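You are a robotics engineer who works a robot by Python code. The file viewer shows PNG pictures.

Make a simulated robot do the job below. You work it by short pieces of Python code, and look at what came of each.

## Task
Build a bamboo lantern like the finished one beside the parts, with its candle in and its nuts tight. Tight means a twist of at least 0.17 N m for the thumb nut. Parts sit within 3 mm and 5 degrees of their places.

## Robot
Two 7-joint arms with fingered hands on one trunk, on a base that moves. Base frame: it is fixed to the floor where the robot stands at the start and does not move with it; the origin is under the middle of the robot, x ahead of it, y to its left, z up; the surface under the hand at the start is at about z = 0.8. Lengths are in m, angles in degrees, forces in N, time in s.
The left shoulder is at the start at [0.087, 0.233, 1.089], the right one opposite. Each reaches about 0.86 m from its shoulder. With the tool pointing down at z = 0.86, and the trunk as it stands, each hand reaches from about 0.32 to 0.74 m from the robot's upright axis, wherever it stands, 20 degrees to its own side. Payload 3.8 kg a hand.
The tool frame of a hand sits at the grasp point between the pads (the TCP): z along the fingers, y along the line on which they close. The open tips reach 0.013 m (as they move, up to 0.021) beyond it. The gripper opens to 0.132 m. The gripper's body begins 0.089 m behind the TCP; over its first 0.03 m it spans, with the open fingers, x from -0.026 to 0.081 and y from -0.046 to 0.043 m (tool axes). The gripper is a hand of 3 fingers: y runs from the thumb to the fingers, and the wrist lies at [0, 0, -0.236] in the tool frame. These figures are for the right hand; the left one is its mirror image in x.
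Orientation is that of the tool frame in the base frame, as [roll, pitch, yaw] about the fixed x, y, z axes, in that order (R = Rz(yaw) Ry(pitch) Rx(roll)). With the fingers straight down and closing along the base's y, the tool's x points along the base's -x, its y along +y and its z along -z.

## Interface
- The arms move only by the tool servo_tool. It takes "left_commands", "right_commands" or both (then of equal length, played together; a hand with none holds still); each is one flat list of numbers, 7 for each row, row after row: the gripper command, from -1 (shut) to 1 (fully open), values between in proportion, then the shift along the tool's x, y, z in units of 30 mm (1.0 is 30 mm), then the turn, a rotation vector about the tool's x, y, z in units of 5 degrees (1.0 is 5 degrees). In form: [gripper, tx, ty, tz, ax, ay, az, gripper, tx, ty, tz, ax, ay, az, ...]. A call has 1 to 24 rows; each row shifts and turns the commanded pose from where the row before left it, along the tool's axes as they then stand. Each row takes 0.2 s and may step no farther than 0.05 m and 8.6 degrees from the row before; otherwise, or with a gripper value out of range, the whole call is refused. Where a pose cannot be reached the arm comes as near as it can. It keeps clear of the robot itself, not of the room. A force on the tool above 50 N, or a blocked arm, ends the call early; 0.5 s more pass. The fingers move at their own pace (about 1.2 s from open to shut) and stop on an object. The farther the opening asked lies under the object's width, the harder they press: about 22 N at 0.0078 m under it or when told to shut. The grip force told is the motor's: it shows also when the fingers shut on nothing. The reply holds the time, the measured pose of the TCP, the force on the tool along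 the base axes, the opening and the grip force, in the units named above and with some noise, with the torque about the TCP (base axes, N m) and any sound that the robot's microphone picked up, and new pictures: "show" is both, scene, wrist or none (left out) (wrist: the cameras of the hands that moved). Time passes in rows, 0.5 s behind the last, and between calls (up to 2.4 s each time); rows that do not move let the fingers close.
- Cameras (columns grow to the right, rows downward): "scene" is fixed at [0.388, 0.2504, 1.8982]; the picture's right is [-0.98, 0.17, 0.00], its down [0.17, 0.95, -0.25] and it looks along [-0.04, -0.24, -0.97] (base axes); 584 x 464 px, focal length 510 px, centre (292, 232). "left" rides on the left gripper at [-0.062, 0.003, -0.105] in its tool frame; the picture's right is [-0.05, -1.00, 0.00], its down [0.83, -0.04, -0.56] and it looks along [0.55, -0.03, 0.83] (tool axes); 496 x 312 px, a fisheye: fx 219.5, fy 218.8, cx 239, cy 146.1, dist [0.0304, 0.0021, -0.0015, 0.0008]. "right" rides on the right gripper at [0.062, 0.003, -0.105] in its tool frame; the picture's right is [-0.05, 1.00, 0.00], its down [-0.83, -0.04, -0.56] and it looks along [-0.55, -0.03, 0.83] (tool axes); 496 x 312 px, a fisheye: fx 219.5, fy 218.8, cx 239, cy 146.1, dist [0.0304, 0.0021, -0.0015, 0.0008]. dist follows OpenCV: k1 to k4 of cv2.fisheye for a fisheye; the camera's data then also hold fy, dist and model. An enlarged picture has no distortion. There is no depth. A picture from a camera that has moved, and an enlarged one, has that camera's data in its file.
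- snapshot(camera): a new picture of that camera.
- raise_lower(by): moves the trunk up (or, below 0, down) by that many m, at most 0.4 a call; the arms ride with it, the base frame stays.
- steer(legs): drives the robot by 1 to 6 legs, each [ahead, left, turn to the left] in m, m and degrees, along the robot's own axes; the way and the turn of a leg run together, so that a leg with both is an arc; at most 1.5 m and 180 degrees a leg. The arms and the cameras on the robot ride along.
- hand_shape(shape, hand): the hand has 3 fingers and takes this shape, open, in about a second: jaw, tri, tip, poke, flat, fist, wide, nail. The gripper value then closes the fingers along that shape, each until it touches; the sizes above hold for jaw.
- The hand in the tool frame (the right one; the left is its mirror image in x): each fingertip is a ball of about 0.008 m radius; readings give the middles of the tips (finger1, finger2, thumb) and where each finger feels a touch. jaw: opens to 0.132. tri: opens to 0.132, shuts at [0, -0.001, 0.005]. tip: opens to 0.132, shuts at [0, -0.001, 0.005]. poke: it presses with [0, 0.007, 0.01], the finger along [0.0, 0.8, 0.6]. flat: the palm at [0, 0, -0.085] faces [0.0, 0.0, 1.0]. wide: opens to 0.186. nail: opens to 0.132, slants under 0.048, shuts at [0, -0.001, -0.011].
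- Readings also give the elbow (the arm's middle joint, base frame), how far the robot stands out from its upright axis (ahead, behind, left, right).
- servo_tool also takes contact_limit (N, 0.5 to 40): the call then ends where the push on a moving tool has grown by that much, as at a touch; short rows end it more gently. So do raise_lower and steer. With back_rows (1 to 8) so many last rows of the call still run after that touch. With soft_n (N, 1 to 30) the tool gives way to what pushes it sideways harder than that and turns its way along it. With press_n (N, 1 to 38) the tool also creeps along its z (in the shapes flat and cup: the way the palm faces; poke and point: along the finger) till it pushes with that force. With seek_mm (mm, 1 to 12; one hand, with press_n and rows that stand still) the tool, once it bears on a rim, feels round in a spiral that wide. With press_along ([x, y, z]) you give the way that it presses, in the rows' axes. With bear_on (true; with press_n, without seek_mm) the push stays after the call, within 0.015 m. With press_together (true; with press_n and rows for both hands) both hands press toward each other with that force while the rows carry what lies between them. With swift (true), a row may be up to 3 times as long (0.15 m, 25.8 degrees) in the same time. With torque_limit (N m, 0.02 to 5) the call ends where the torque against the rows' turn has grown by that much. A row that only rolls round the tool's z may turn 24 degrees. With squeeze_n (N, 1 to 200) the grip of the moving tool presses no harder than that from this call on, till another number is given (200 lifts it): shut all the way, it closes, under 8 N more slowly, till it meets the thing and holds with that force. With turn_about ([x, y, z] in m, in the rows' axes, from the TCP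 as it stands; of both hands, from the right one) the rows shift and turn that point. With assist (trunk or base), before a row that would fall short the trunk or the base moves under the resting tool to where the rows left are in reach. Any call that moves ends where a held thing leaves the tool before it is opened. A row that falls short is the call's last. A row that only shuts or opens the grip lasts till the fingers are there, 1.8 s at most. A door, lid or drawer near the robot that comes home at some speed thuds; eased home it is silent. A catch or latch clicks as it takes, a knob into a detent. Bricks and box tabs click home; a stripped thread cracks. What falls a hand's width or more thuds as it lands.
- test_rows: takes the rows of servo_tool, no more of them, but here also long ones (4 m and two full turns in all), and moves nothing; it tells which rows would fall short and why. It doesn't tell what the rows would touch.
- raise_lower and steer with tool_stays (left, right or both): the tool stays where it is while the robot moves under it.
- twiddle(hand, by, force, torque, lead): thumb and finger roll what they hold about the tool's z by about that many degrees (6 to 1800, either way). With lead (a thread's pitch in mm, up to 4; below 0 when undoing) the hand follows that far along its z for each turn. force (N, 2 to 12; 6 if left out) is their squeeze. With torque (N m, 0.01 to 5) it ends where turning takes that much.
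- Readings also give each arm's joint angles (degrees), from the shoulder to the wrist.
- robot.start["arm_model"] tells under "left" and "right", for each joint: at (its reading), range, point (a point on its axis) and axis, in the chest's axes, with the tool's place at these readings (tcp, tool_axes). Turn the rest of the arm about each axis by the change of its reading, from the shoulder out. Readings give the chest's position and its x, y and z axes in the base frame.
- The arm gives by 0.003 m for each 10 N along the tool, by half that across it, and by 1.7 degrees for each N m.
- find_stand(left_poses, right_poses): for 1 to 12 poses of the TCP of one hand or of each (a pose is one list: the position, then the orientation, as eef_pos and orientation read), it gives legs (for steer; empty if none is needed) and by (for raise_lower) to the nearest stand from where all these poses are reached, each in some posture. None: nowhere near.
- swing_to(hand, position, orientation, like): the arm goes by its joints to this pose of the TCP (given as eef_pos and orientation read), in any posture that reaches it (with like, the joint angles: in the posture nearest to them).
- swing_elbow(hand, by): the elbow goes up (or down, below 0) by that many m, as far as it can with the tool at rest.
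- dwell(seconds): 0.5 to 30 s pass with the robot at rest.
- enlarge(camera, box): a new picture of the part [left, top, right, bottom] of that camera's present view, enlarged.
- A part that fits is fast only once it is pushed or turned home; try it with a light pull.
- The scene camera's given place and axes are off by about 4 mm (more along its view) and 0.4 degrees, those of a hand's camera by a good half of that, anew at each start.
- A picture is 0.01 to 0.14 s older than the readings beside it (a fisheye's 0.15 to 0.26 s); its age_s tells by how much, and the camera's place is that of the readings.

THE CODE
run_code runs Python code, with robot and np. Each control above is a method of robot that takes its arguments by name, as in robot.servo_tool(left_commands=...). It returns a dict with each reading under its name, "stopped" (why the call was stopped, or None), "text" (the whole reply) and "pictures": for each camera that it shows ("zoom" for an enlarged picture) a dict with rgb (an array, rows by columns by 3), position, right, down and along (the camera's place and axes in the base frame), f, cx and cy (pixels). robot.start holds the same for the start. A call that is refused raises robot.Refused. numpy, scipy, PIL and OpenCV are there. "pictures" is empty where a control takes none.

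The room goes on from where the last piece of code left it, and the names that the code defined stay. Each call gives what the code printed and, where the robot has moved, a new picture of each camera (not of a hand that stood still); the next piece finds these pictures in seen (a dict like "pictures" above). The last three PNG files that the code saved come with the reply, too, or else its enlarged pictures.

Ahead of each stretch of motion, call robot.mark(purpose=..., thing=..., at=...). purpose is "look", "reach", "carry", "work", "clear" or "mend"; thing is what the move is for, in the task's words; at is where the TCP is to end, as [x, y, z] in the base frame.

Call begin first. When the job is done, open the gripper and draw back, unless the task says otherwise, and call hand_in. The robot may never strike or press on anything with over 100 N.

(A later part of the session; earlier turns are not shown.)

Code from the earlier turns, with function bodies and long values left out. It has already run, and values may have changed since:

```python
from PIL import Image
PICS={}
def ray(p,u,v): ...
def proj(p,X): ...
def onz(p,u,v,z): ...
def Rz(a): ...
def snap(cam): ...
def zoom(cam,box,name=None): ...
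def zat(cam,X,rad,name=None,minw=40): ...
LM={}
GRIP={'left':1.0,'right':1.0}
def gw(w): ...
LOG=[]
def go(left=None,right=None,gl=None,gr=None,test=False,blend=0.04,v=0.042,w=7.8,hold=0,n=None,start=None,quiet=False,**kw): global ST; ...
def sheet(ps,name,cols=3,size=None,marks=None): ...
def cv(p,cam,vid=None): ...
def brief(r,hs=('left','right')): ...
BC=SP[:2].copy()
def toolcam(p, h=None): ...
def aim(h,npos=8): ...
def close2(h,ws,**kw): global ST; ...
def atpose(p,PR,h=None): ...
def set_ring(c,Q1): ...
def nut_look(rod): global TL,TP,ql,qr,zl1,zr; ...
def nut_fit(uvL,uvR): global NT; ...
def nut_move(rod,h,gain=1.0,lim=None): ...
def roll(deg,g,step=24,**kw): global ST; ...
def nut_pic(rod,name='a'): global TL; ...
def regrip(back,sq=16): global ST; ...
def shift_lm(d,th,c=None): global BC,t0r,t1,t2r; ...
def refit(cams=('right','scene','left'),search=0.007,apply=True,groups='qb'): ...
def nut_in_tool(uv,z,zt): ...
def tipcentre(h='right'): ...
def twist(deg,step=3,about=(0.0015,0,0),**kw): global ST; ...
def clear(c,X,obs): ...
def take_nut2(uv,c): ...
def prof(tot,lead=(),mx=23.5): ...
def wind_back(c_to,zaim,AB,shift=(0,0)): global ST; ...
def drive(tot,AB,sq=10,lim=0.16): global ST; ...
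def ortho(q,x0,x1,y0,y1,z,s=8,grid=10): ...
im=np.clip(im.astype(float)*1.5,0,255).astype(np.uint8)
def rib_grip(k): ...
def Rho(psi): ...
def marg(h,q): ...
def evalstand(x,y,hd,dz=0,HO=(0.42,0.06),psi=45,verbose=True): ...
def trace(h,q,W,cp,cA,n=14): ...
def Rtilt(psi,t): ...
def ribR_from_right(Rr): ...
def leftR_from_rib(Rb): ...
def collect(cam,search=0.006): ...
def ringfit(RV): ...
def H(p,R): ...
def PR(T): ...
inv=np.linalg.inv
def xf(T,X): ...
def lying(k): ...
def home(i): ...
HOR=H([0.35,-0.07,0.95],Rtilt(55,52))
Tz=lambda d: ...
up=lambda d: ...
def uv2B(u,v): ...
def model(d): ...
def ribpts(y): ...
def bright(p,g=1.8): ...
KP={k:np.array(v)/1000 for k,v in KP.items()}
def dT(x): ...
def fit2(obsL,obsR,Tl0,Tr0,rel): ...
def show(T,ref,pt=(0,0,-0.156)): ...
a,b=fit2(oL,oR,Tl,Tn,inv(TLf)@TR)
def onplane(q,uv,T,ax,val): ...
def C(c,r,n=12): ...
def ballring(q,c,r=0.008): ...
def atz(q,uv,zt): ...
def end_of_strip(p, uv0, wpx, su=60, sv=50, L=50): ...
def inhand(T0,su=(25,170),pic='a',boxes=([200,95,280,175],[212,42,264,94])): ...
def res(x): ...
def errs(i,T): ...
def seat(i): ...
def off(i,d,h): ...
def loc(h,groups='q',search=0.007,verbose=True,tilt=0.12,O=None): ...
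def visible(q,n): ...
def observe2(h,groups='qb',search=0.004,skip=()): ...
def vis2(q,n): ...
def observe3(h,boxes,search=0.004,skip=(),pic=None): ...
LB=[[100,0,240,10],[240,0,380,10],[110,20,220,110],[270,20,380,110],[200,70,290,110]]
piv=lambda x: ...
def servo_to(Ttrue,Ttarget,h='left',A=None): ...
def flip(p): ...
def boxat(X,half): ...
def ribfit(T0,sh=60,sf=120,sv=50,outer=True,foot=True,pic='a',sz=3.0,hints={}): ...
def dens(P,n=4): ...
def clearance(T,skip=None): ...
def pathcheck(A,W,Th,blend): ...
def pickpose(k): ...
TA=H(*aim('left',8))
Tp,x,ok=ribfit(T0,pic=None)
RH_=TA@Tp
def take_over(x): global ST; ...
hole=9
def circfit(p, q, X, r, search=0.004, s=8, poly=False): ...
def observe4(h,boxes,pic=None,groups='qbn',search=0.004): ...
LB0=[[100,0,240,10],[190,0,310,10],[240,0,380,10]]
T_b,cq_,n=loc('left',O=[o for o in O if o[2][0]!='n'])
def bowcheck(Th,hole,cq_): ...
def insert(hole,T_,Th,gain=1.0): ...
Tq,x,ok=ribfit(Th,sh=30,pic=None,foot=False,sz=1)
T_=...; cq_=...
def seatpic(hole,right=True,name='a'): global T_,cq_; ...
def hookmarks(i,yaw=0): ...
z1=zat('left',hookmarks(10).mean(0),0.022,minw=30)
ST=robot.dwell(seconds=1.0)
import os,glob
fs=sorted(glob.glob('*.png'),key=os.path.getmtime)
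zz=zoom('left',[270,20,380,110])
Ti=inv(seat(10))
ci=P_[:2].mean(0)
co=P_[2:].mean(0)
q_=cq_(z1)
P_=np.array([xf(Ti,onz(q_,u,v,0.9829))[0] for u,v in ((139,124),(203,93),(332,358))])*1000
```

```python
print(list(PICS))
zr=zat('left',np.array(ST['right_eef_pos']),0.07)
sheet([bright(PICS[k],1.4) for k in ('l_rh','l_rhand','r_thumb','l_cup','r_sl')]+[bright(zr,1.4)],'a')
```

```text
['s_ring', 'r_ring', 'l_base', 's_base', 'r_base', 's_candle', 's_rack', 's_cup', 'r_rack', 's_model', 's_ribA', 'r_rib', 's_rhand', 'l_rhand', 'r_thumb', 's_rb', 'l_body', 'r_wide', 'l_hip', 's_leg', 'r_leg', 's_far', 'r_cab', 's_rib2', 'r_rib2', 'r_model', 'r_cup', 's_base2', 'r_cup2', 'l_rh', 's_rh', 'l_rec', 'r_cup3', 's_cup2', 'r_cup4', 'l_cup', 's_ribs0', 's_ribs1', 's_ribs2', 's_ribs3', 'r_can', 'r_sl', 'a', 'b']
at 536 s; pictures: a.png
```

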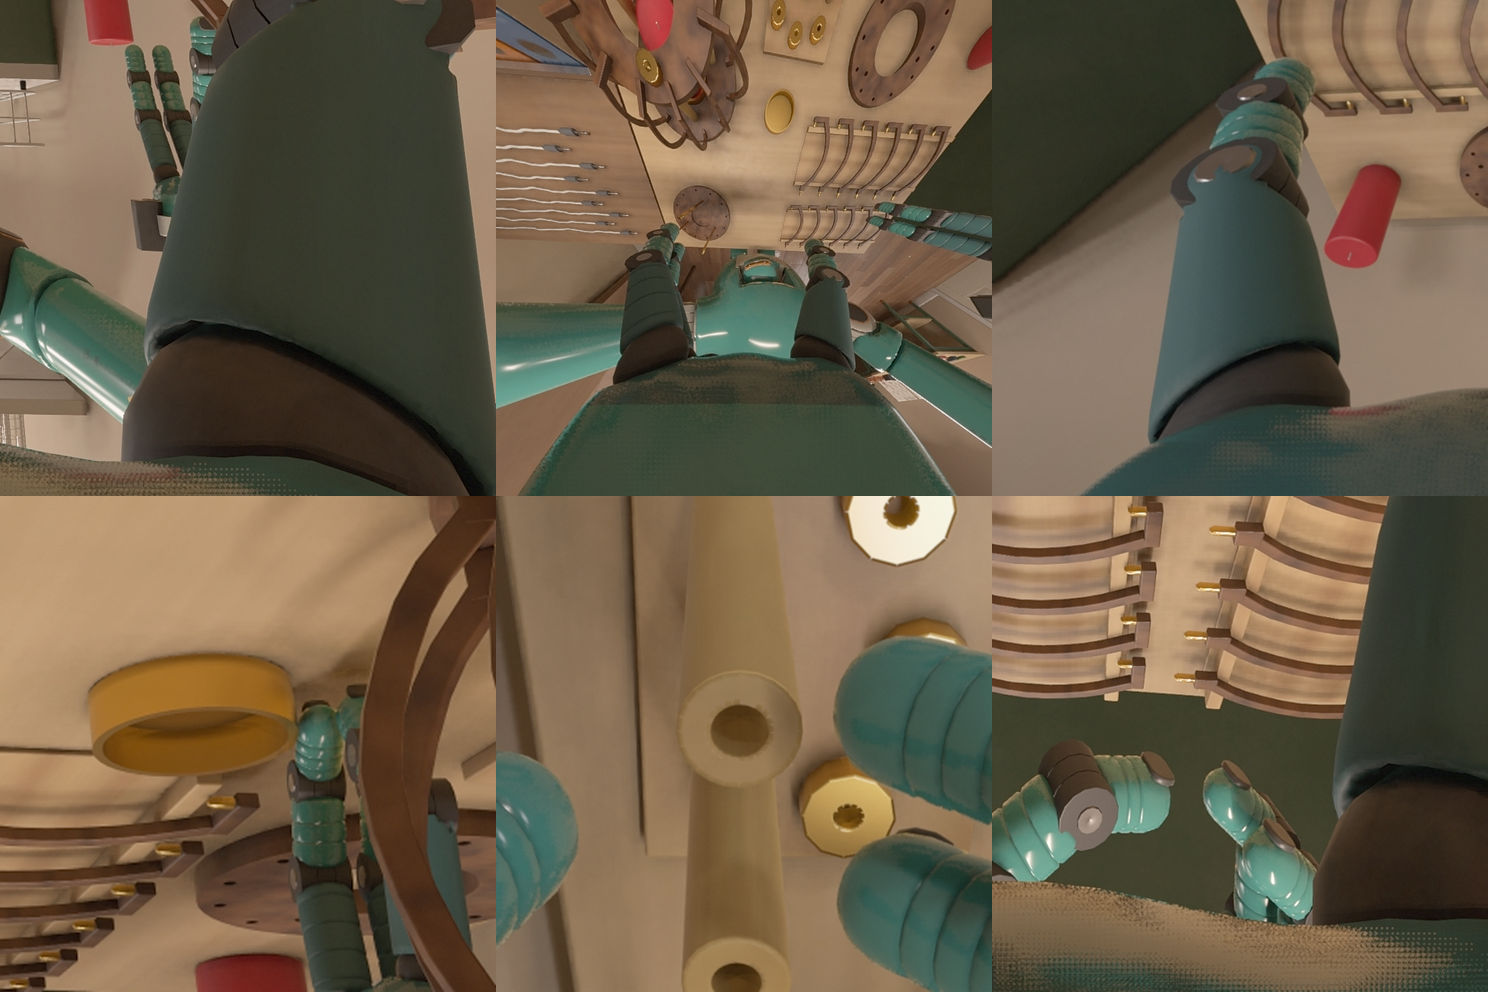

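```python
f=toolcam(snap('left'),'left')
def atx(uv,x_): o,d=ray(f,*uv); return ((o+d*(x_-o[0])/d[0])*1000).round(1)
print('nail closed: thumb DIP',atx((303,149),-0.0085),'PIP',atx((370,187),-0.0095),' finger DIP',atx((178,121),-0.0205),'PIP',atx((110,155),-0.0215))
print('nail 0.017: thumb DIP',atx((318,150),-0.0085),'PIP',atx((381,188),-0.0095),' finger DIP',atx((163,122),-0.0205),'PIP',atx((91,158),-0.0215))
print('jaw 0.09: thumb DIP',atx((350,148),-0.0085),'PIP',atx((390,195),-0.0095),' finger DIP',atx((117,118),-0.0205),'PIP',atx((80,160),-0.0215))
T=inv(T_)@seat(10); print('rib 1 hook top in tool',(xf(T,[KP[n] for n in ('hitL','hotL')])*1000).round(1))
T=inv(T_)@seat(8); print('other neighbour',(xf(T,[KP[n] for n in ('hitR','hotR')])*1000).round(1))
zz=zoom('left',[250,95,400,215]); sheet([bright(zz,1.6)],'a')
```

```text
nail closed: thumb DIP [ -8.5 -29.  -17.4] PIP [ -9.5 -52.4 -45.3]  finger DIP [-20.5  29.7 -16.7] PIP [-21.5  48.8 -45.4]
nail 0.017: thumb DIP [ -8.5 -36.8 -17.7] PIP [ -9.5 -57.9 -46.1]  finger DIP [-20.5  36.4 -18. ] PIP [-21.5  56.  -47.9]
jaw 0.09: thumb DIP [ -8.5 -56.4 -14.7] PIP [ -9.5 -60.4 -50.5]  finger DIP [-20.5  61.8 -14.5] PIP [-21.5  60.2 -49.5]
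rib 1 hook top in tool [[-27.9 -30.3 -15.6]
 [  2.1 -48.5 -16.1]]
other neighbour [[-26.9  32.  -10.6]
 [  3.8  48.8  -8.3]]
at 536 s; pictures: a.png
```

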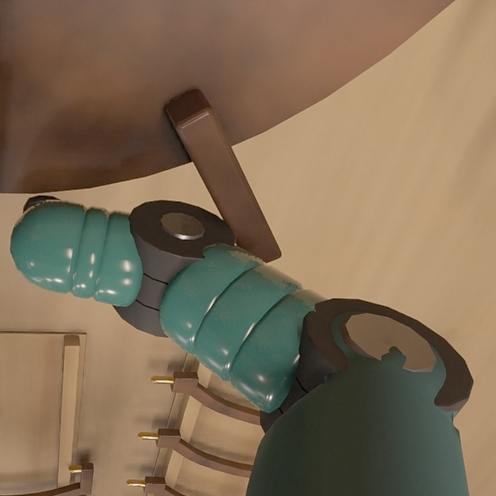

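```python
DONE=[10,9]
B_L3=piv([0,0,0,3.0,0,0])@H([-0.0012,0,-0.1628],np.array([[-1.,0,0],[0,-1,0],[0,0,1]]).T); TN=inv(B_L3)
def pre(d): return RH_@B_L3@Tz(-d)
pk=pickpose(8)
robot.mark(purpose='reach',thing='rib',at=[float(c) for c in pk[:3,3]])
AL=aim('left',4); AR=aim('right',4)
WL=[(AL[0]+[0,0,0.05],AL[1]),PR(pre(0.055))]; WR=[PR(up(0.05)@pk),PR(up(0.018)@pk),PR(pk)]
if go(left=WL,right=WR,test=True,start={'left':AL,'right':AR},blend=0.02):
    go(left=WL,right=WR,gr=gw(0.024),start={'left':AL,'right':AR},blend=0.02,v=0.032)
    close2('right',[0.012,0.0],squeeze_n=9)
    ST=robot.hand_shape(shape='tip',hand='left'); GRIP['left']=1.0; brief(ST,['left'])
zz=zoom('right',[100,0,340,260]); zs=zat('scene',[BC[0],BC[1],0.93],0.15)
sheet([zz,zs],'a',marks=[proj(toolcam(zz),xf(b,ribpts(-3.1))),proj(cv(zs,'scene'),np.vstack([hookmarks(i) for i in DONE]))])
```

```text
13 rows: ['every row is in reach']
L [0.3623, 0.0095, 1.0665] [139.8, 2.4, -33.1] F [-0.4, -0.5, -0.8] T [-0.02, -0.03, -0.02] w 0.0133 gf 0.1 q [122, 74, -74, 79, -36, 100, 101]
R [0.2678, -0.2649, 0.8053] [-180.0, 0.1, 2.0] F [0.5, 0.1, 0.3] T [-0.01, -0.03, -0.02] w 0.0244 gf 0.0 q [120, 59, -96, 125, -89, 70, -1]
   err left [ 0.6 -0.5  2.1] [-0.02  0.09  0.41] rows 14
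   err right [-1.   0.2  0.1] [-0.   0.1  0.1] rows 14
R [0.2678, -0.265, 0.8055] [-180.0, 0.0, 2.0] F [-0.37, -0.03, -0.27] T [0.02, 0.01, -0.01] w 0.0055 gf 8.7 q [120, 59, -96, 125, -89, 70, -1]
   ! None ['right_touch: [[0.0108, 0.0019, -0.0112], [-0.01, 0.0029, -0.0114], [0.001, -0.0056, -0.0124]]']
   tips [[0.0119, 0.0099, -0.0111], [-0.0112, 0.0102, -0.0116], [0.0007, -0.0126, -0.0119]]
L [0.3623, 0.0095, 1.0664] [139.9, 2.3, -33.4] F [-0.3, 0.4, -1.0] T [-0.02, -0.01, 0.0] w 0.1261 gf 0.0 q [122, 74, -74, 79, -36, 100, 101]
   ! None ['right_touch: [[0.0112, 0.0018, -0.0118], [-0.01, 0.0029, -0.0115], [0.001, -0.0063, -0.0129]]']
at 542 s; pictures: scene, right, left, a.png
```

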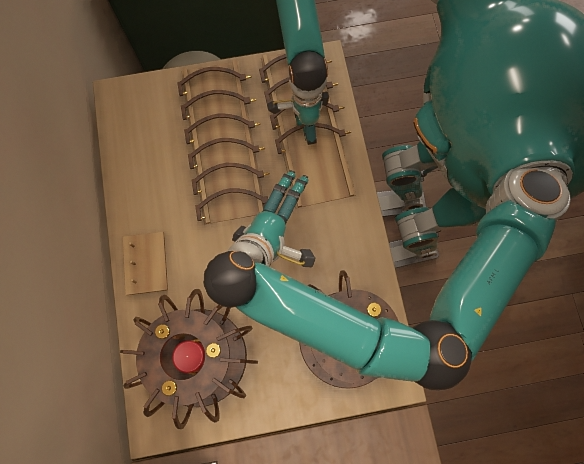

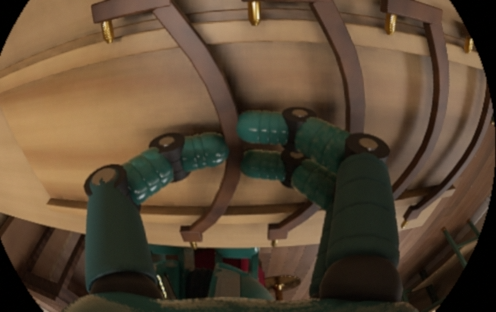

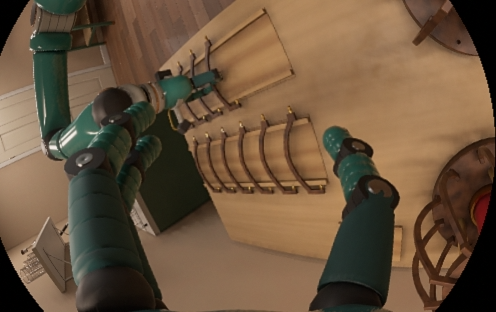

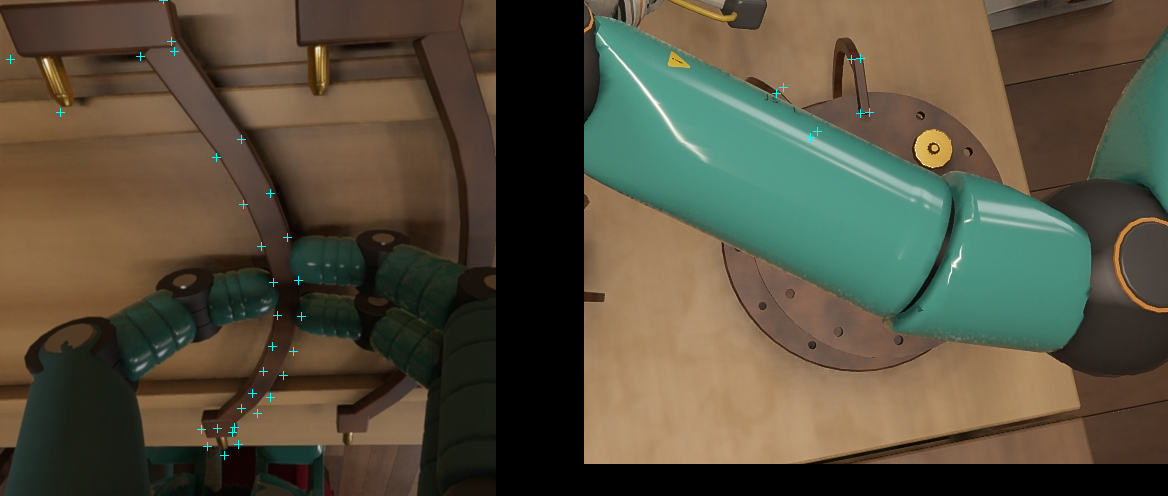

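```python
def present(WL0=[],swift=False,w=7.8):
    global TA,Tp
    robot.mark(purpose='carry',thing='rib',at=[float(c) for c in HOR[:3,3]])
    AR=aim('right',4); AL=aim('left',4)
    WR=[(AR[0]+[0,0,0.035],AR[1]),PR(HOR)]; WL=WL0+[PR(pre(0.02))]
    kw={'swift':True} if swift else {}
    go(left=WL,right=WR,gl=gw(0.024),start={'left':AL,'right':AR},blend=0.025,w=w,hold=2,**kw)
    TA=H(*aim('left',8))
    Tp,x,ok=ribfit(inv(TA)@RH_,sh=70,pic='a'); return x,ok
x,ok=present(); print(ST['left_fingertips'])
```

```text
L [0.3488, -0.0071, 1.0364] [139.8, 2.3, -33.3] F [-0.22, -0.16, -0.12] T [0.0, -0.02, -0.01] w 0.0252 gf 0.1 q [119, 75, -75, 86, -37, 94, 102]
R [0.351, -0.0693, 0.9486] [-179.9, -52.0, 54.9] F [0.35, 0.42, 0.07] T [0.03, 0.0, 0.05] w 0.0037 gf 9.1 q [121, 53, -86, 126, -132, 46, -22]
   ! None ['right_touch: [[0.0101, 0.002, -0.0102], [-0.0098, 0.0028, -0.0119], [0.0009, -0.0059, -0.0118]]']
   err left [ 0.4  1.1 -1.3] [-0.08  0.    0.21] rows 15
   err right [ 1.   0.7 -1.4] [ 0.04  0.05 -0.02] rows 15
   hibL [290. 106.] w 59/55 sc 36;   hoL [267. 416.] w 54/50 sc 43;   fibL [258. 272.] w 36/34 sc 42;
   -> d [-0.83  3.32 -0.34  0.49 -0.38  0.19] foot tip [[ 2.  -1.8 -0.4]]
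[[-0.0119, 0.0208, 0.0051], [0.0123, 0.0187, 0.0046], [0.0002, -0.0206, 0.0041]]
at 545 s; pictures: scene, right, left, a.png
```

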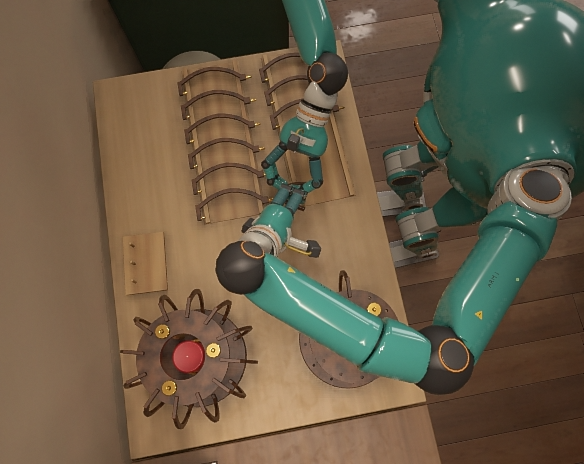

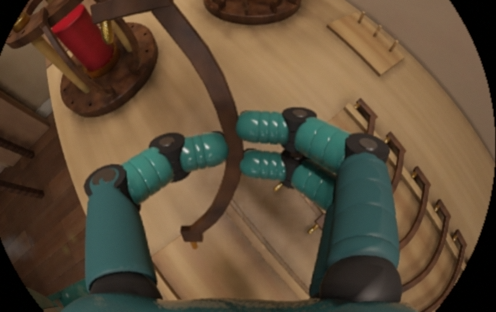

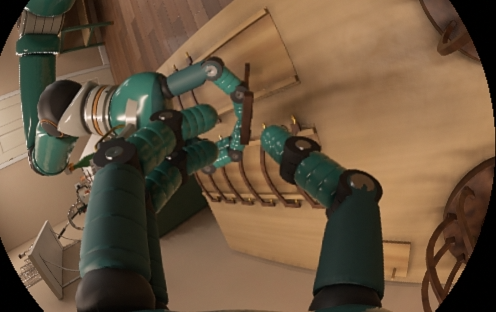

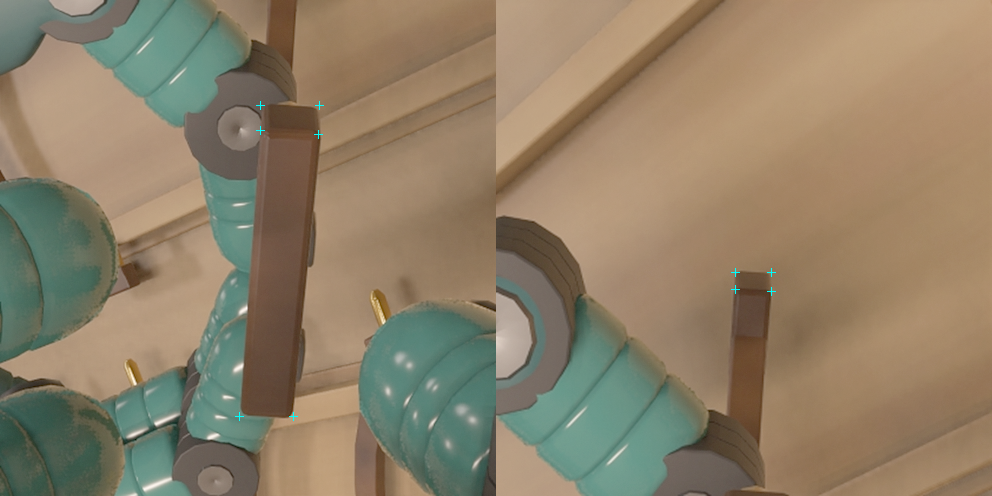

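```python
def grasp():
    global ST,RH_,Tq
    RH_=TA@Tp; G=RH_@B_L3
    robot.mark(purpose='reach',thing='rib',at=[float(c) for c in G[:3,3]])
    go(left=[PR(G@Tz(-0.010)),PR(G)],start={'left':PR(TA)},v=0.007,blend=0.004,hold=2,quiet=True)
    Tq,x,ok=ribfit(TN,sh=35,pic=None); grasp.p=ribfit.pics[0]; grasp.m=ribfit.marks[0]
    if not ok or np.abs(x[:3]).max()>4: print('CHECK'); sheet(ribfit.pics,'a',marks=ribfit.marks); return False
    d=TN[:3,:3]@(np.array(x[:3])*[0.8,0.8,0.7])
    ST=robot.servo_tool(left_commands=[gw(0.018),d[0]/30,d[1]/30,d[2]/30,0,0,0]+[gw(0.011),0,0,0,0,0,0]+[-1,0,0,0,0,0,0],squeeze_n=10); GRIP['left']=-1; LOG.append(ST['text']); brief(ST,['left'])
    Tq,x,ok=ribfit(TN,sh=30,pic=None,sz=2)
    return ok and ST['left_finger_force']>7 and abs(x[2])<2.2
ok=grasp(); print(ok,ST['left_fingertips'])
zr1=zoom('right',[70,0,180,60]); sheet([grasp.p,ribfit.pics[0],bright(zr1)],'a',marks=[grasp.m,ribfit.marks[0],None])
```

```text
hibL [270.  80.] w 66/64 sc 36;   hoL [245. 428.] w 60/57 sc 38;   fibL [251. 266.] w 39/37 sc 43;
   -> d [-0.46  1.18 -0.32 -0.04 -0.04  0.  ] foot tip [[ 0.6 -1.3 -0.4]]
L [0.3428, -0.0169, 1.0212] [139.5, 2.0, -33.3] F [-0.04, 0.03, 0.27] T [0.02, -0.02, 0.0] w 0.0026 gf 9.6 q [117, 75, -75, 89, -37, 91, 102]
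   ! None ['left_touch: [[-0.011, 0.0027, 0.0049], [0.012, 0.0035, 0.005], [-0.0001, -0.0023, 0.0037]]', 'right_touch: [[0.0112, 0.002, -0.0109], [-0.0098, 0.0028, -0.0112], [0.001, -0.0061, -0.0119]]']
   hibL [260.  64.] w 67/64 sc 37;   hoL [238. 410.] w 59/57 sc 38;   fibL [245. 264.] w 39/37 sc 42;
   -> d [ 0.4   0.22  1.61 -0.04 -0.37 -0.17] foot tip [[ 0.7 -0.4  1.6]]
True [[-0.0119, 0.0091, 0.0063], [0.0127, 0.0099, 0.0044], [0.0001, -0.0104, 0.0036]]
at 549 s; pictures: scene, left, a.png
```

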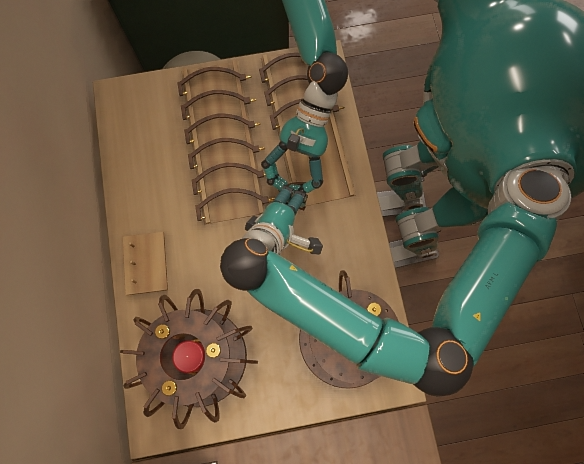

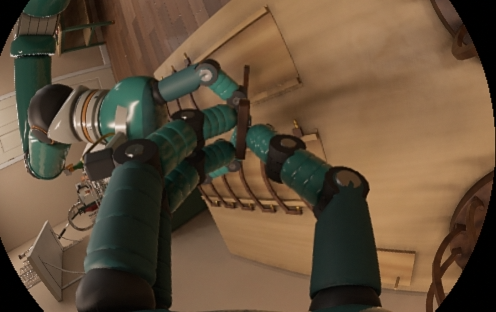

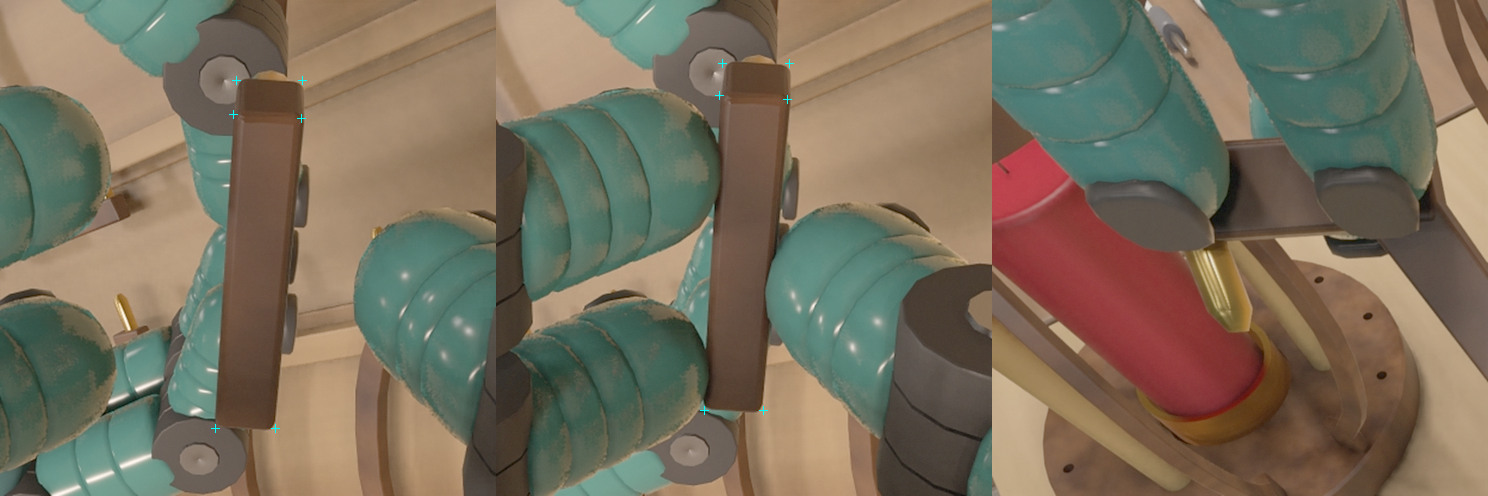

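```python
def repinch(dz):
    global ST,Tq
    ST=robot.servo_tool(left_commands=[gw(0.01),0,0,0.1/30,0,0,0]+[gw(0.01),0,0,dz/30,0,0,0]+[gw(0.01),0,0,0,0,0,0]+[-1,0,0,0,0,0,0],squeeze_n=10); GRIP['left']=-1; brief(ST,['left'])
    Tq,x,ok=ribfit(TN,sh=30,pic=None,sz=2); return x,ok
x,ok=repinch(1.8)
zr1=zoom('right',[70,0,180,60]); sheet([ribfit.pics[0],bright(zr1)],'a',marks=[ribfit.marks[0],None])
```

```text
L [0.3428, -0.0168, 1.0188] [139.5, 2.0, -33.3] F [-0.07, -0.09, 0.06] T [0.01, 0.04, 0.0] w 0.0026 gf 10.0 q [117, 75, -75, 89, -37, 90, 102]
   ! None ['left_touch: [[-0.011, 0.0031, 0.0051], [0.0119, 0.0024, 0.0055], [0.0006, -0.0034, 0.0046]]', 'right_touch: [[0.0111, 0.0016, -0.0113], [-0.0103, 0.0028, -0.0111], [0.0009, -0.0054, -0.0112]]']
   hibL [249.  70.] w 68/64 sc 35;   hoL [222. 426.] w 60/57 sc 34;   fibL [252. 262.] w 40/37 sc 41;
   -> d [ 1.04 -1.06 -1.95 -0.93 -0.22  0.53] foot tip [[-0.4 -1.6 -2.1]]
at 551 s; pictures: scene, a.png
```

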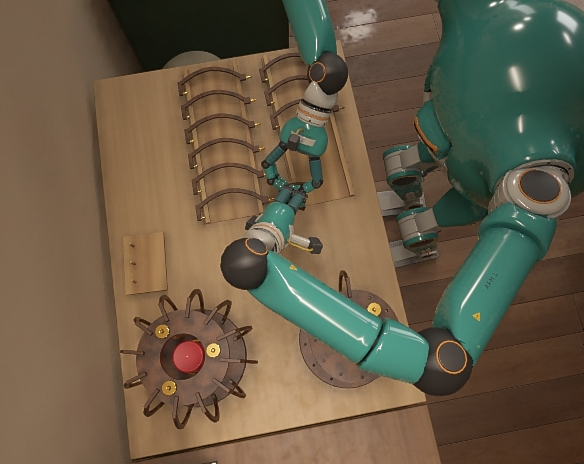

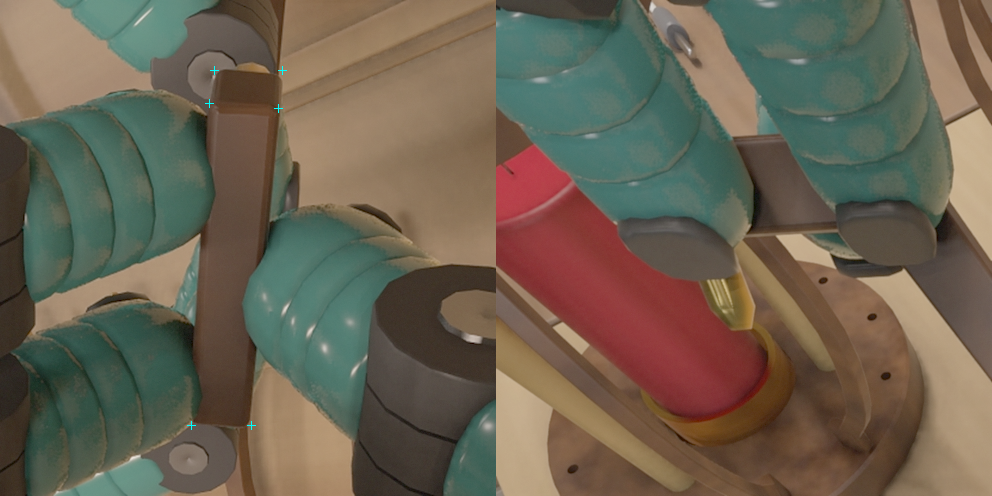

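```python
import inspect
np.set_printoptions(precision=4,suppress=True)
print('B_L3',B_L3,'\nTN',TN,'\nTq',Tq,'\nLB',LB,'\nKP',KP)
print({k:v.round(4) for k,v in LM.items() if k[0] in 'n'})
```

```text
B_L3 [[-1.      0.      0.     -0.0012]
 [ 0.     -0.9986 -0.0523  0.0002]
 [ 0.     -0.0523  0.9986 -0.1628]
 [ 0.      0.      0.      1.    ]] 
TN [[-1.     -0.     -0.     -0.0012]
 [-0.     -0.9986 -0.0523 -0.0083]
 [ 0.     -0.0523  0.9986  0.1626]
 [ 0.      0.      0.      1.    ]] 
Tq [[-0.9999  0.0092  0.0039 -0.0016]
 [-0.0095 -0.9976 -0.0686 -0.0097]
 [ 0.0033 -0.0686  0.9976  0.1605]
 [ 0.      0.      0.      1.    ]] 
LB [[100, 0, 240, 10], [240, 0, 380, 10], [110, 20, 220, 110], [270, 20, 380, 110], [200, 70, 290, 110]] 
KP {'hibL': array([ 0.0185, -0.003 , -0.1522]), 'hibR': array([ 0.0185,  0.003 , -0.1522]), 'hitL': array([ 0.0185, -0.003 , -0.1605]), 'hitR': array([ 0.0185,  0.003 , -0.1605]), 'hotL': array([-0.0166, -0.003 , -0.1605]), 'hotR': array([-0.0166,  0.003 , -0.1605]), 'hobL': array([-0.0166, -0.003 , -0.1522]), 'fibL': array([ 0.0055, -0.003 ,  0.    ]), 'fibR': array([0.0055, 0.003 , 0.    ]), 'fitL': array([ 0.0055, -0.003 , -0.014 ]), 'fitR': array([ 0.0055,  0.003 , -0.014 ]), 'fobL': array([-0.0097, -0.003 ,  0.    ]), 'hp': array([ 0.0142,  0.    , -0.1418]), 'fp': array([0.    , 0.    , 0.0151]), 'hoL': array([-0.0169, -0.003 , -0.1605]), 'hoR': array([-0.0169,  0.003 , -0.1605])}
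{'n0': array([0.2347, 0.1887, 0.9855]), 'n1': array([0.2648, 0.2812, 0.9855]), 'n2': array([0.3298, 0.2088, 0.9855])}
at 551 s; pictures: none, as the robot has not moved
```

```python
robot.mark(purpose='clear',thing='rib',at=[float(c) for c in (HOR@Tz(-0.039))[:3,3]])
g=gw(0.026)
ST=robot.servo_tool(right_commands=[g,0,0,0,0,0,0]+[g,0,0,-0.3,0,0,0]+[g,0,0,-0.6,0,0,0]+[g,0,0,-0.4,0,0,0]); GRIP['right']=g; LOG.append(ST['text']); brief(ST)
Th,x,ok=ribfit(TN,sh=30,sz=2); print(ok)
print(LB,LB0)
for i in range(12):
    print(i,LM['b%d'%i].round(4),LM['q%d'%((i+1)%12)].round(4))
```

```text
L [0.343, -0.0167, 1.0199] [139.5, 2.0, -33.3] F [0.2, 0.3, -1.0] T [-0.08, 0.0, 0.02] w 0.0026 gf 9.4 q [116, 75, -75, 89, -38, 90, 102]
R [0.3314, -0.0943, 0.9749] [-179.7, -52.0, 54.7] F [-0.6, 0.6, -0.1] T [0.08, -0.02, -0.01] w 0.0244 gf 0.0 q [124, 59, -85, 132, -128, 46, -22]
   ! None ['left_touch: [[-0.0107, 0.0033, 0.0047], [0.0113, 0.0038, 0.0038], [0.0002, -0.0029, 0.0037]]']
   hibL [246.  70.] w 67/64 sc 35;   hoL [221. 426.] w 58/57 sc 39;   fibL [279. 270.] w 41/37 sc 42;
   -> d [ 1.04 -1.15 -2.05 -2.57 -0.57 -0.23] foot tip [[ 0.7 -6.4 -2.6]]
True
[[100, 0, 240, 10], [240, 0, 380, 10], [110, 20, 220, 110], [270, 20, 380, 110], [200, 70, 290, 110]] [[100, 0, 240, 10], [190, 0, 310, 10], [240, 0, 380, 10]]
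0 [0.3626 0.2216 0.8224] [0.3482 0.2223 0.9745]
1 [0.3533 0.2653 0.8224] [0.3406 0.2588 0.9745]
2 [0.3235 0.2985 0.8224] [0.3157 0.2867 0.9745]
3 [0.2811 0.3124 0.8224] [0.2802 0.2983 0.9745]
4 [0.2374 0.3031 0.8224] [0.2437 0.2907 0.9746]
5 [0.2042 0.2733 0.8224] [0.2159 0.2658 0.9746]
6 [0.1903 0.2308 0.8224] [0.2042 0.2304 0.9746]
7 [0.1995 0.1872 0.8224] [0.2118 0.1938 0.9746]
8 [0.2294 0.1539 0.8224] [0.2367 0.166  0.9746]
9 [0.2718 0.1401 0.8224] [0.2722 0.1543 0.9746]
10 [0.3155 0.1493 0.8224] [0.3087 0.162  0.9746]
11 [0.3487 0.1792 0.8224] [0.3365 0.1868 0.9745]
at 553 s; pictures: scene, right, a.png
```

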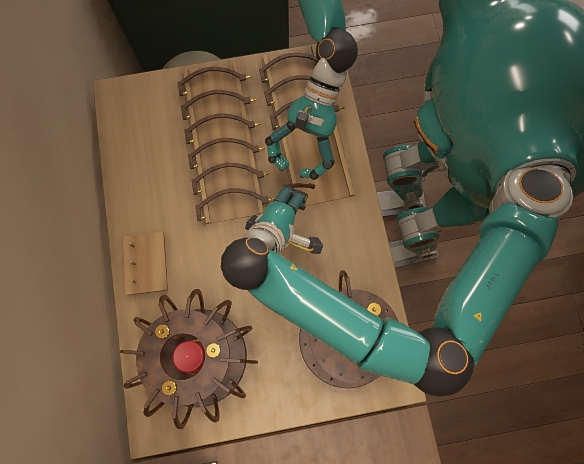

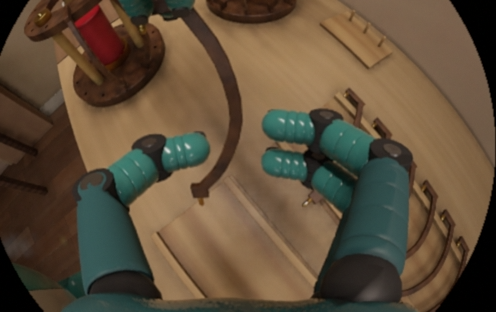

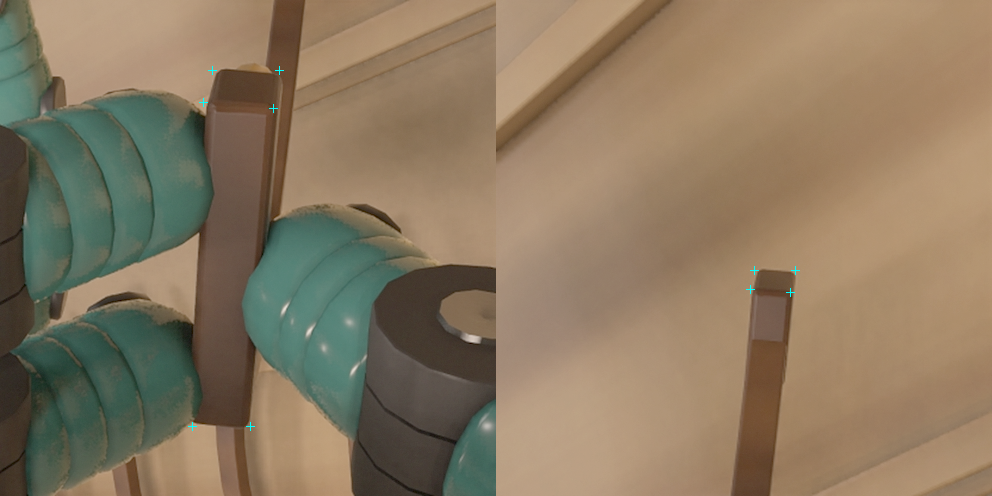

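```python
def offp(phi,d,h):
    Bc=H([BC[0],BC[1],0],np.eye(3)); return Bc@H([0,0,0],Rz(phi+3.1))@inv(Bc)@off(0,d,h)
AL=aim('left',4); AR=aim('right',4)
T0=H(*AL)@Th; print('rib foot now',xf(T0,KP['fp']),'hook',xf(T0,KP['hp']))
for k in range(12): print(k,pickpose(k)[:3,3])
print(offp(-33,0.09,0.03)[:3,3], offp(-40,0.12,0.03)[:3,3])
W=[PR(T@inv(Th)) for T in [offp(-45,0.085,0.03),offp(-25,0.035,0.026),offp(-3,0.02,0.026),offp(15,0.022,0.026),offp(36,0.03,0.026),off(2,0.036,0.026)]]
pathcheck(AL,W,Th,0.03)
pk=pickpose(9); WR=[PR(up(0.05)@pk),PR(up(0.018)@pk),PR(pk)]
go(left=W,right=WR,test=True,blend=0.03,start={'left':AL,'right':AR},hold=2)
print([w_[0] for w_ in W])
```

```text
rib foot now [[ 0.2822 -0.0996  0.8757]] hook [[ 0.3222 -0.0182  1.0045]]
0 [ 0.47   -0.1396  0.8052]
1 [ 0.4704 -0.2014  0.8052]
2 [ 0.47   -0.2636  0.8052]
3 [ 0.4704 -0.3258  0.8052]
4 [ 0.4701 -0.3877  0.8052]
5 [ 0.4701 -0.45    0.8052]
6 [ 0.2646 -0.1411  0.8052]
7 [ 0.2667 -0.2031  0.8052]
8 [ 0.2688 -0.2651  0.8052]
9 [ 0.2709 -0.3271  0.8052]
10 [ 0.273  -0.3891  0.8052]
11 [ 0.2751 -0.4511  0.8052]
[0.4243 0.1303 0.8525] [0.4345 0.0938 0.8526]
  clear mm {'ring': 16, 'base': 13, 'core': 20, 'model': 34, 'table': 12, 'ribs': 53}
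22 rows: ['every row is in reach']
[array([0.4001, 0.1048, 1.0132]), array([0.3888, 0.1755, 1.0091]), array([0.3847, 0.2221, 1.0091]), array([0.3826, 0.2563, 1.0091]), array([0.3712, 0.297 , 1.0091]), array([0.343 , 0.3315, 1.009 ])]
at 553 s; pictures: scene
```

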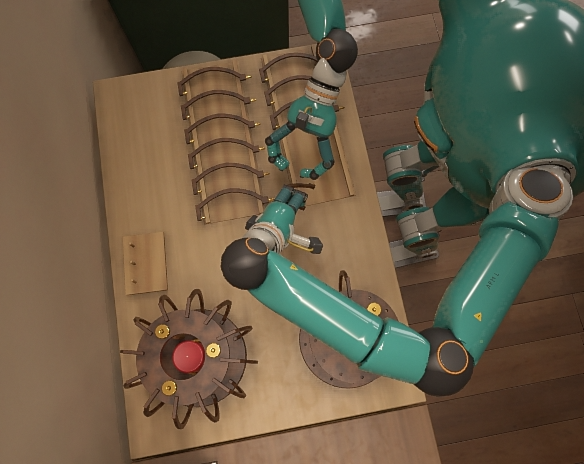

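```python
hole=2
W=[PR(T@inv(Th)) for T in [offp(-45,0.085,0.03),offp(-25,0.038,0.027),offp(-3,0.026,0.026),offp(15,0.027,0.026),offp(36,0.032,0.026),off(2,0.036,0.026)]]
pathcheck(AL,W,Th,0.03)
robot.mark(purpose='carry',thing='rib',at=[float(c) for c in W[-1][0]])
go(left=W,right=WR,gr=gw(0.024),blend=0.03,start={'left':AL,'right':AR},hold=2)
Th0=Th; Th,x,ok=ribfit(TN,sh=30,sz=2); print(ok)
O=observe4('left',LB,pic='b'); T_,cq_,n=loc('left',O=[o for o in O if o[2][0]!='n']); errs(hole,T_@Th)
```

```text
clear mm {'ring': 20, 'base': 17, 'core': 25, 'model': 29, 'table': 12, 'ribs': 55}
L [0.3426, 0.3322, 1.0093] [174.2, 0.4, 56.5] F [0.26, 0.17, 0.3] T [0.01, -0.01, -0.04] w 0.0026 gf 9.8 q [120, 108, -80, 90, -72, 97, 158]
R [0.2712, -0.3282, 0.8042] [179.8, 0.2, 1.9] F [-0.32, 0.35, -0.13] T [-0.01, 0.01, 0.0] w 0.0242 gf 0.2 q [119, 70, -98, 129, -90, 69, -9]
   ! None ['left_touch: [[-0.0113, 0.0031, 0.0049], [0.0123, 0.0043, 0.0045], [0.0, -0.0036, 0.0033]]']
   err left [-0.4  0.7  0.3] [ 0.01 -0.25 -0.19] rows 22
   err right [ 0.3 -1.1 -1. ] [-0.21  0.19  0.  ] rows 22
   hibL [246.  72.] w 67/64 sc 30;   hoL [224. 426.] w 53/57 sc 33;   fibL [272. 268.] w 40/37 sc 44;
   -> d [ 0.73 -1.04 -1.49 -2.15 -0.42 -0.52] foot tip [[ 0.5 -5.3 -1.9]]
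True
  loc left ['q1', 'q2', 'q4', 'q5'] rms 0.01 corr [ 0.41  0.78 -0.91 -0.01 -0.01  0.03]
  foot tip - hole (inward,tang,down) [-37.1   -0.38 -10.01]  hook tip - hole [-37.58   1.43 -14.79]
at 558 s; pictures: scene, right, left, a.png, b.png
```

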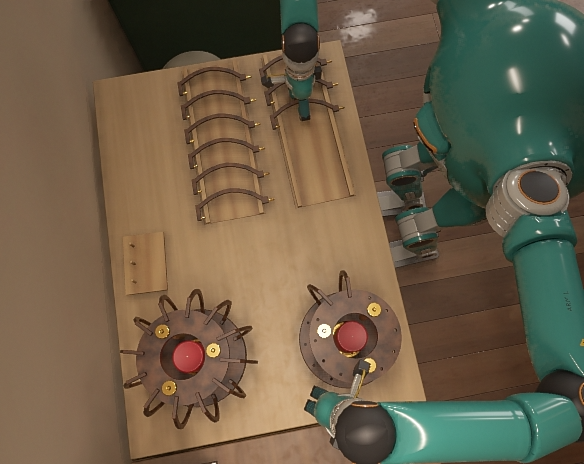

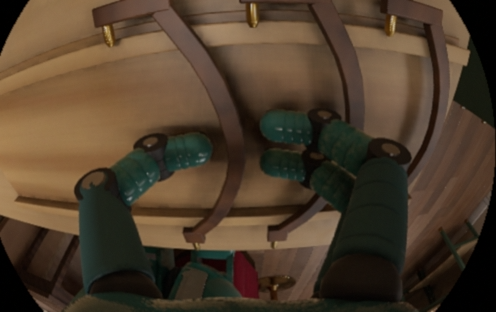

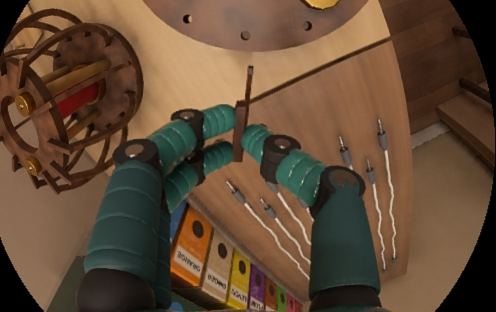

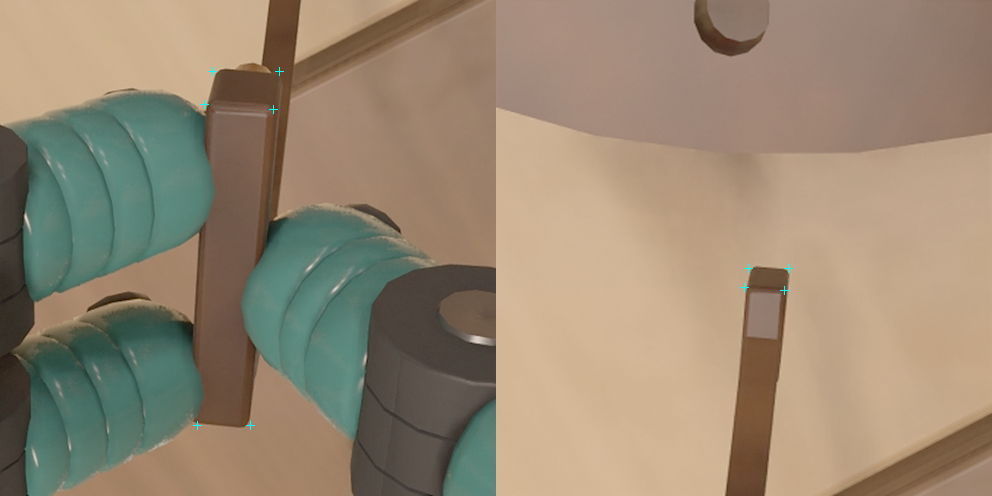

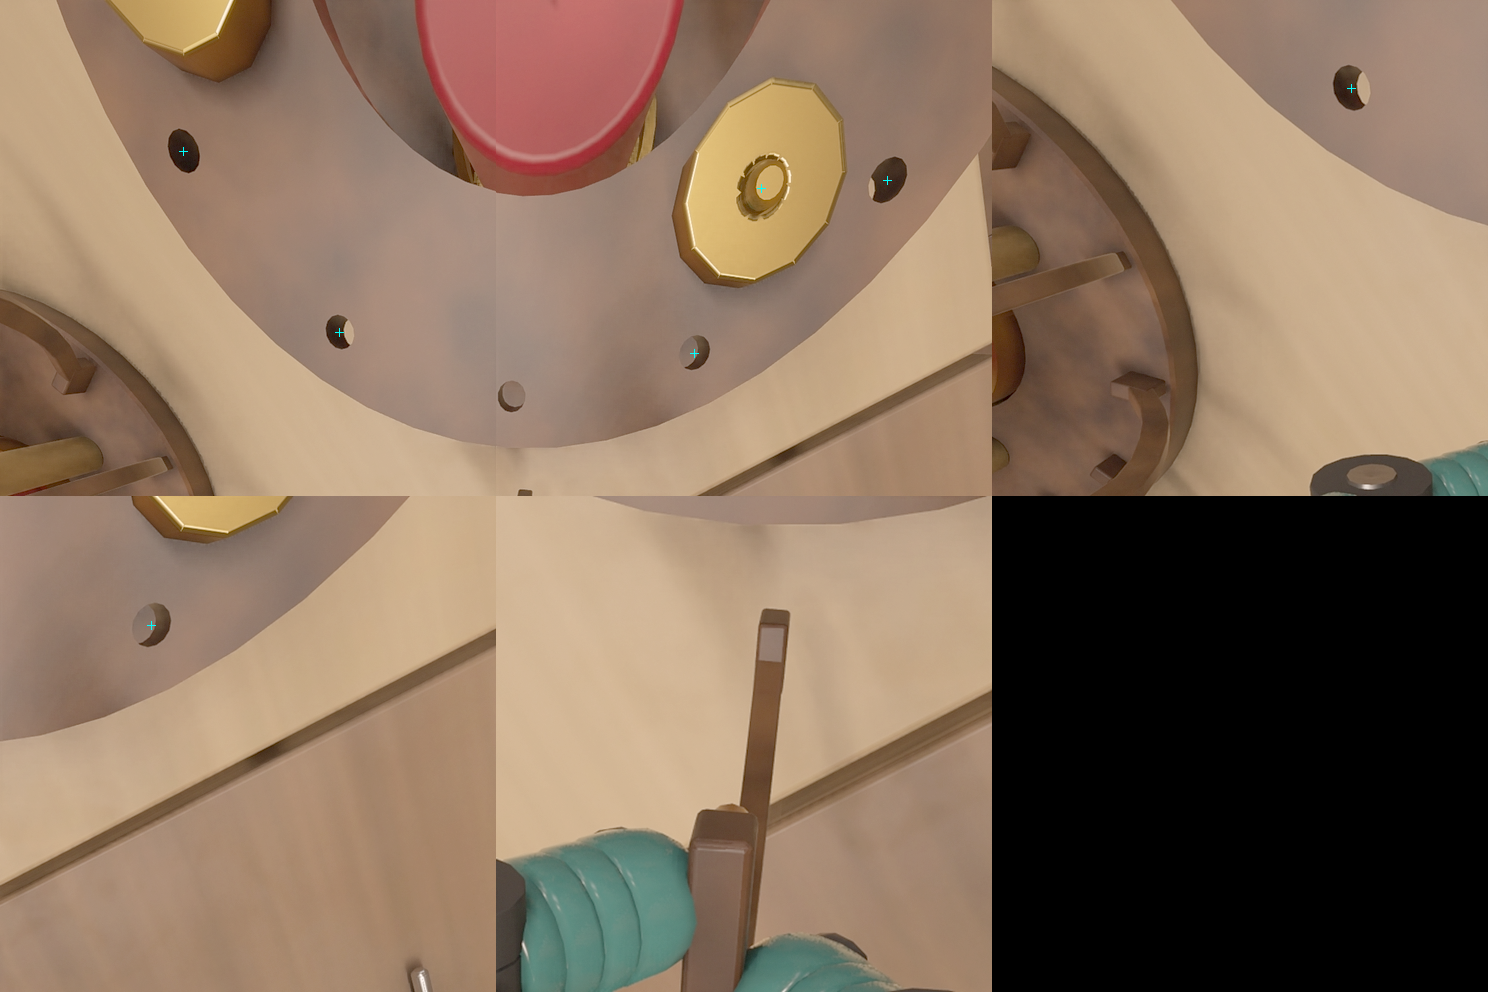

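```python
def rpick(k):
    robot.mark(purpose='reach',thing='rib',at=[float(c) for c in pickpose(k)[:3,3]])
    close2('right',[0.012,0.0],squeeze_n=9)
def locl(pic=None):
    O=observe4('left',LB,pic=pic); return loc('left',O=[o for o in O if o[2][0]!='n'])
def glide(hole,T_,Th):
    A=H(*aim('left',8)); W=[PR(servo_to(T_,off(hole,0,h_)@inv(Th),A=A)[1]) for h_ in (0.026,0.0205)]
    robot.mark(purpose='carry',thing='rib',at=[float(c) for c in (seat(hole)@inv(Th))[:3,3]])
    go(left=W,start={'left':PR(A)},v=0.011,blend=0.005,hold=2)
rpick(9)
glide(hole,T_,Th)
T_,cq_,n=locl('b'); errs(hole,T_@Th)
Th2,x,ok=ribfit(Th,sh=20,sz=2,foot=False,pic=None)
p,m=bowcheck(T_@Th if False else Th,hole,cq_); sheet([p,ribfit.pics[0]],'a',marks=[m,ribfit.marks[0]])
```

```text
R [0.2713, -0.3281, 0.8045] [179.9, 0.2, 1.9] F [-0.02, -0.03, -0.03] T [0.04, 0.02, 0.03] w 0.0061 gf 5.0 q [119, 70, -98, 129, -90, 69, -9]
   ! None ['left_touch: [[-0.012, 0.0024, 0.0041], [0.0123, 0.003, 0.004], [-0.0002, -0.0029, 0.0043]]', 'right_touch: [[0.0107, 0.0015, -0.0115], [-0.0108, 0.0032, -0.0112], [0.0015, -0.0055, -0.0123]]']
   tips [[0.0125, 0.0097, -0.0118], [-0.0112, 0.01, -0.0109], [-0.0004, -0.013, -0.0113]]
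L [0.325, 0.2992, 1.0052] [175.0, 0.3, 56.4] F [0.23, 0.01, -0.54] T [-0.02, -0.03, 0.01] w 0.0031 gf 10.1 q [119, 110, -78, 99, -71, 96, 165]
   ! None ['left_touch: [[-0.0113, 0.0031, 0.0055], [0.0121, 0.0031, 0.0036], [-0.0002, -0.0037, 0.0047]]', 'right_touch: [[0.0108, 0.0024, -0.0109], [-0.0099, 0.0044, -0.0117], [-0.0002, -0.0064, -0.0122]]']
   err left [1.2 0.2 0.5] [-0.03 -0.14 -0.1 ] rows 8
  loc left ['q0', 'q1', 'q5', 'q2', 'q4', 'q3'] rms 0.02 corr [-0.1   0.55 -0.76 -0.03 -0.02  0.01]
  foot tip - hole (inward,tang,down) [-0.74 -0.46 -5.97]  hook tip - hole [ -0.64  -0.71 -10.71]
   hibL [259. 114.] w 66/64 sc 33;   hoL [237. 426.] w 57/58 sc 35;
   -> d [-5.04 -0.05  4.16 -0.19  9.18  0.81] foot tip [[-22.2  -0.7   2.1]]
at 561 s; pictures: scene, right, left, b.png, a.png
```

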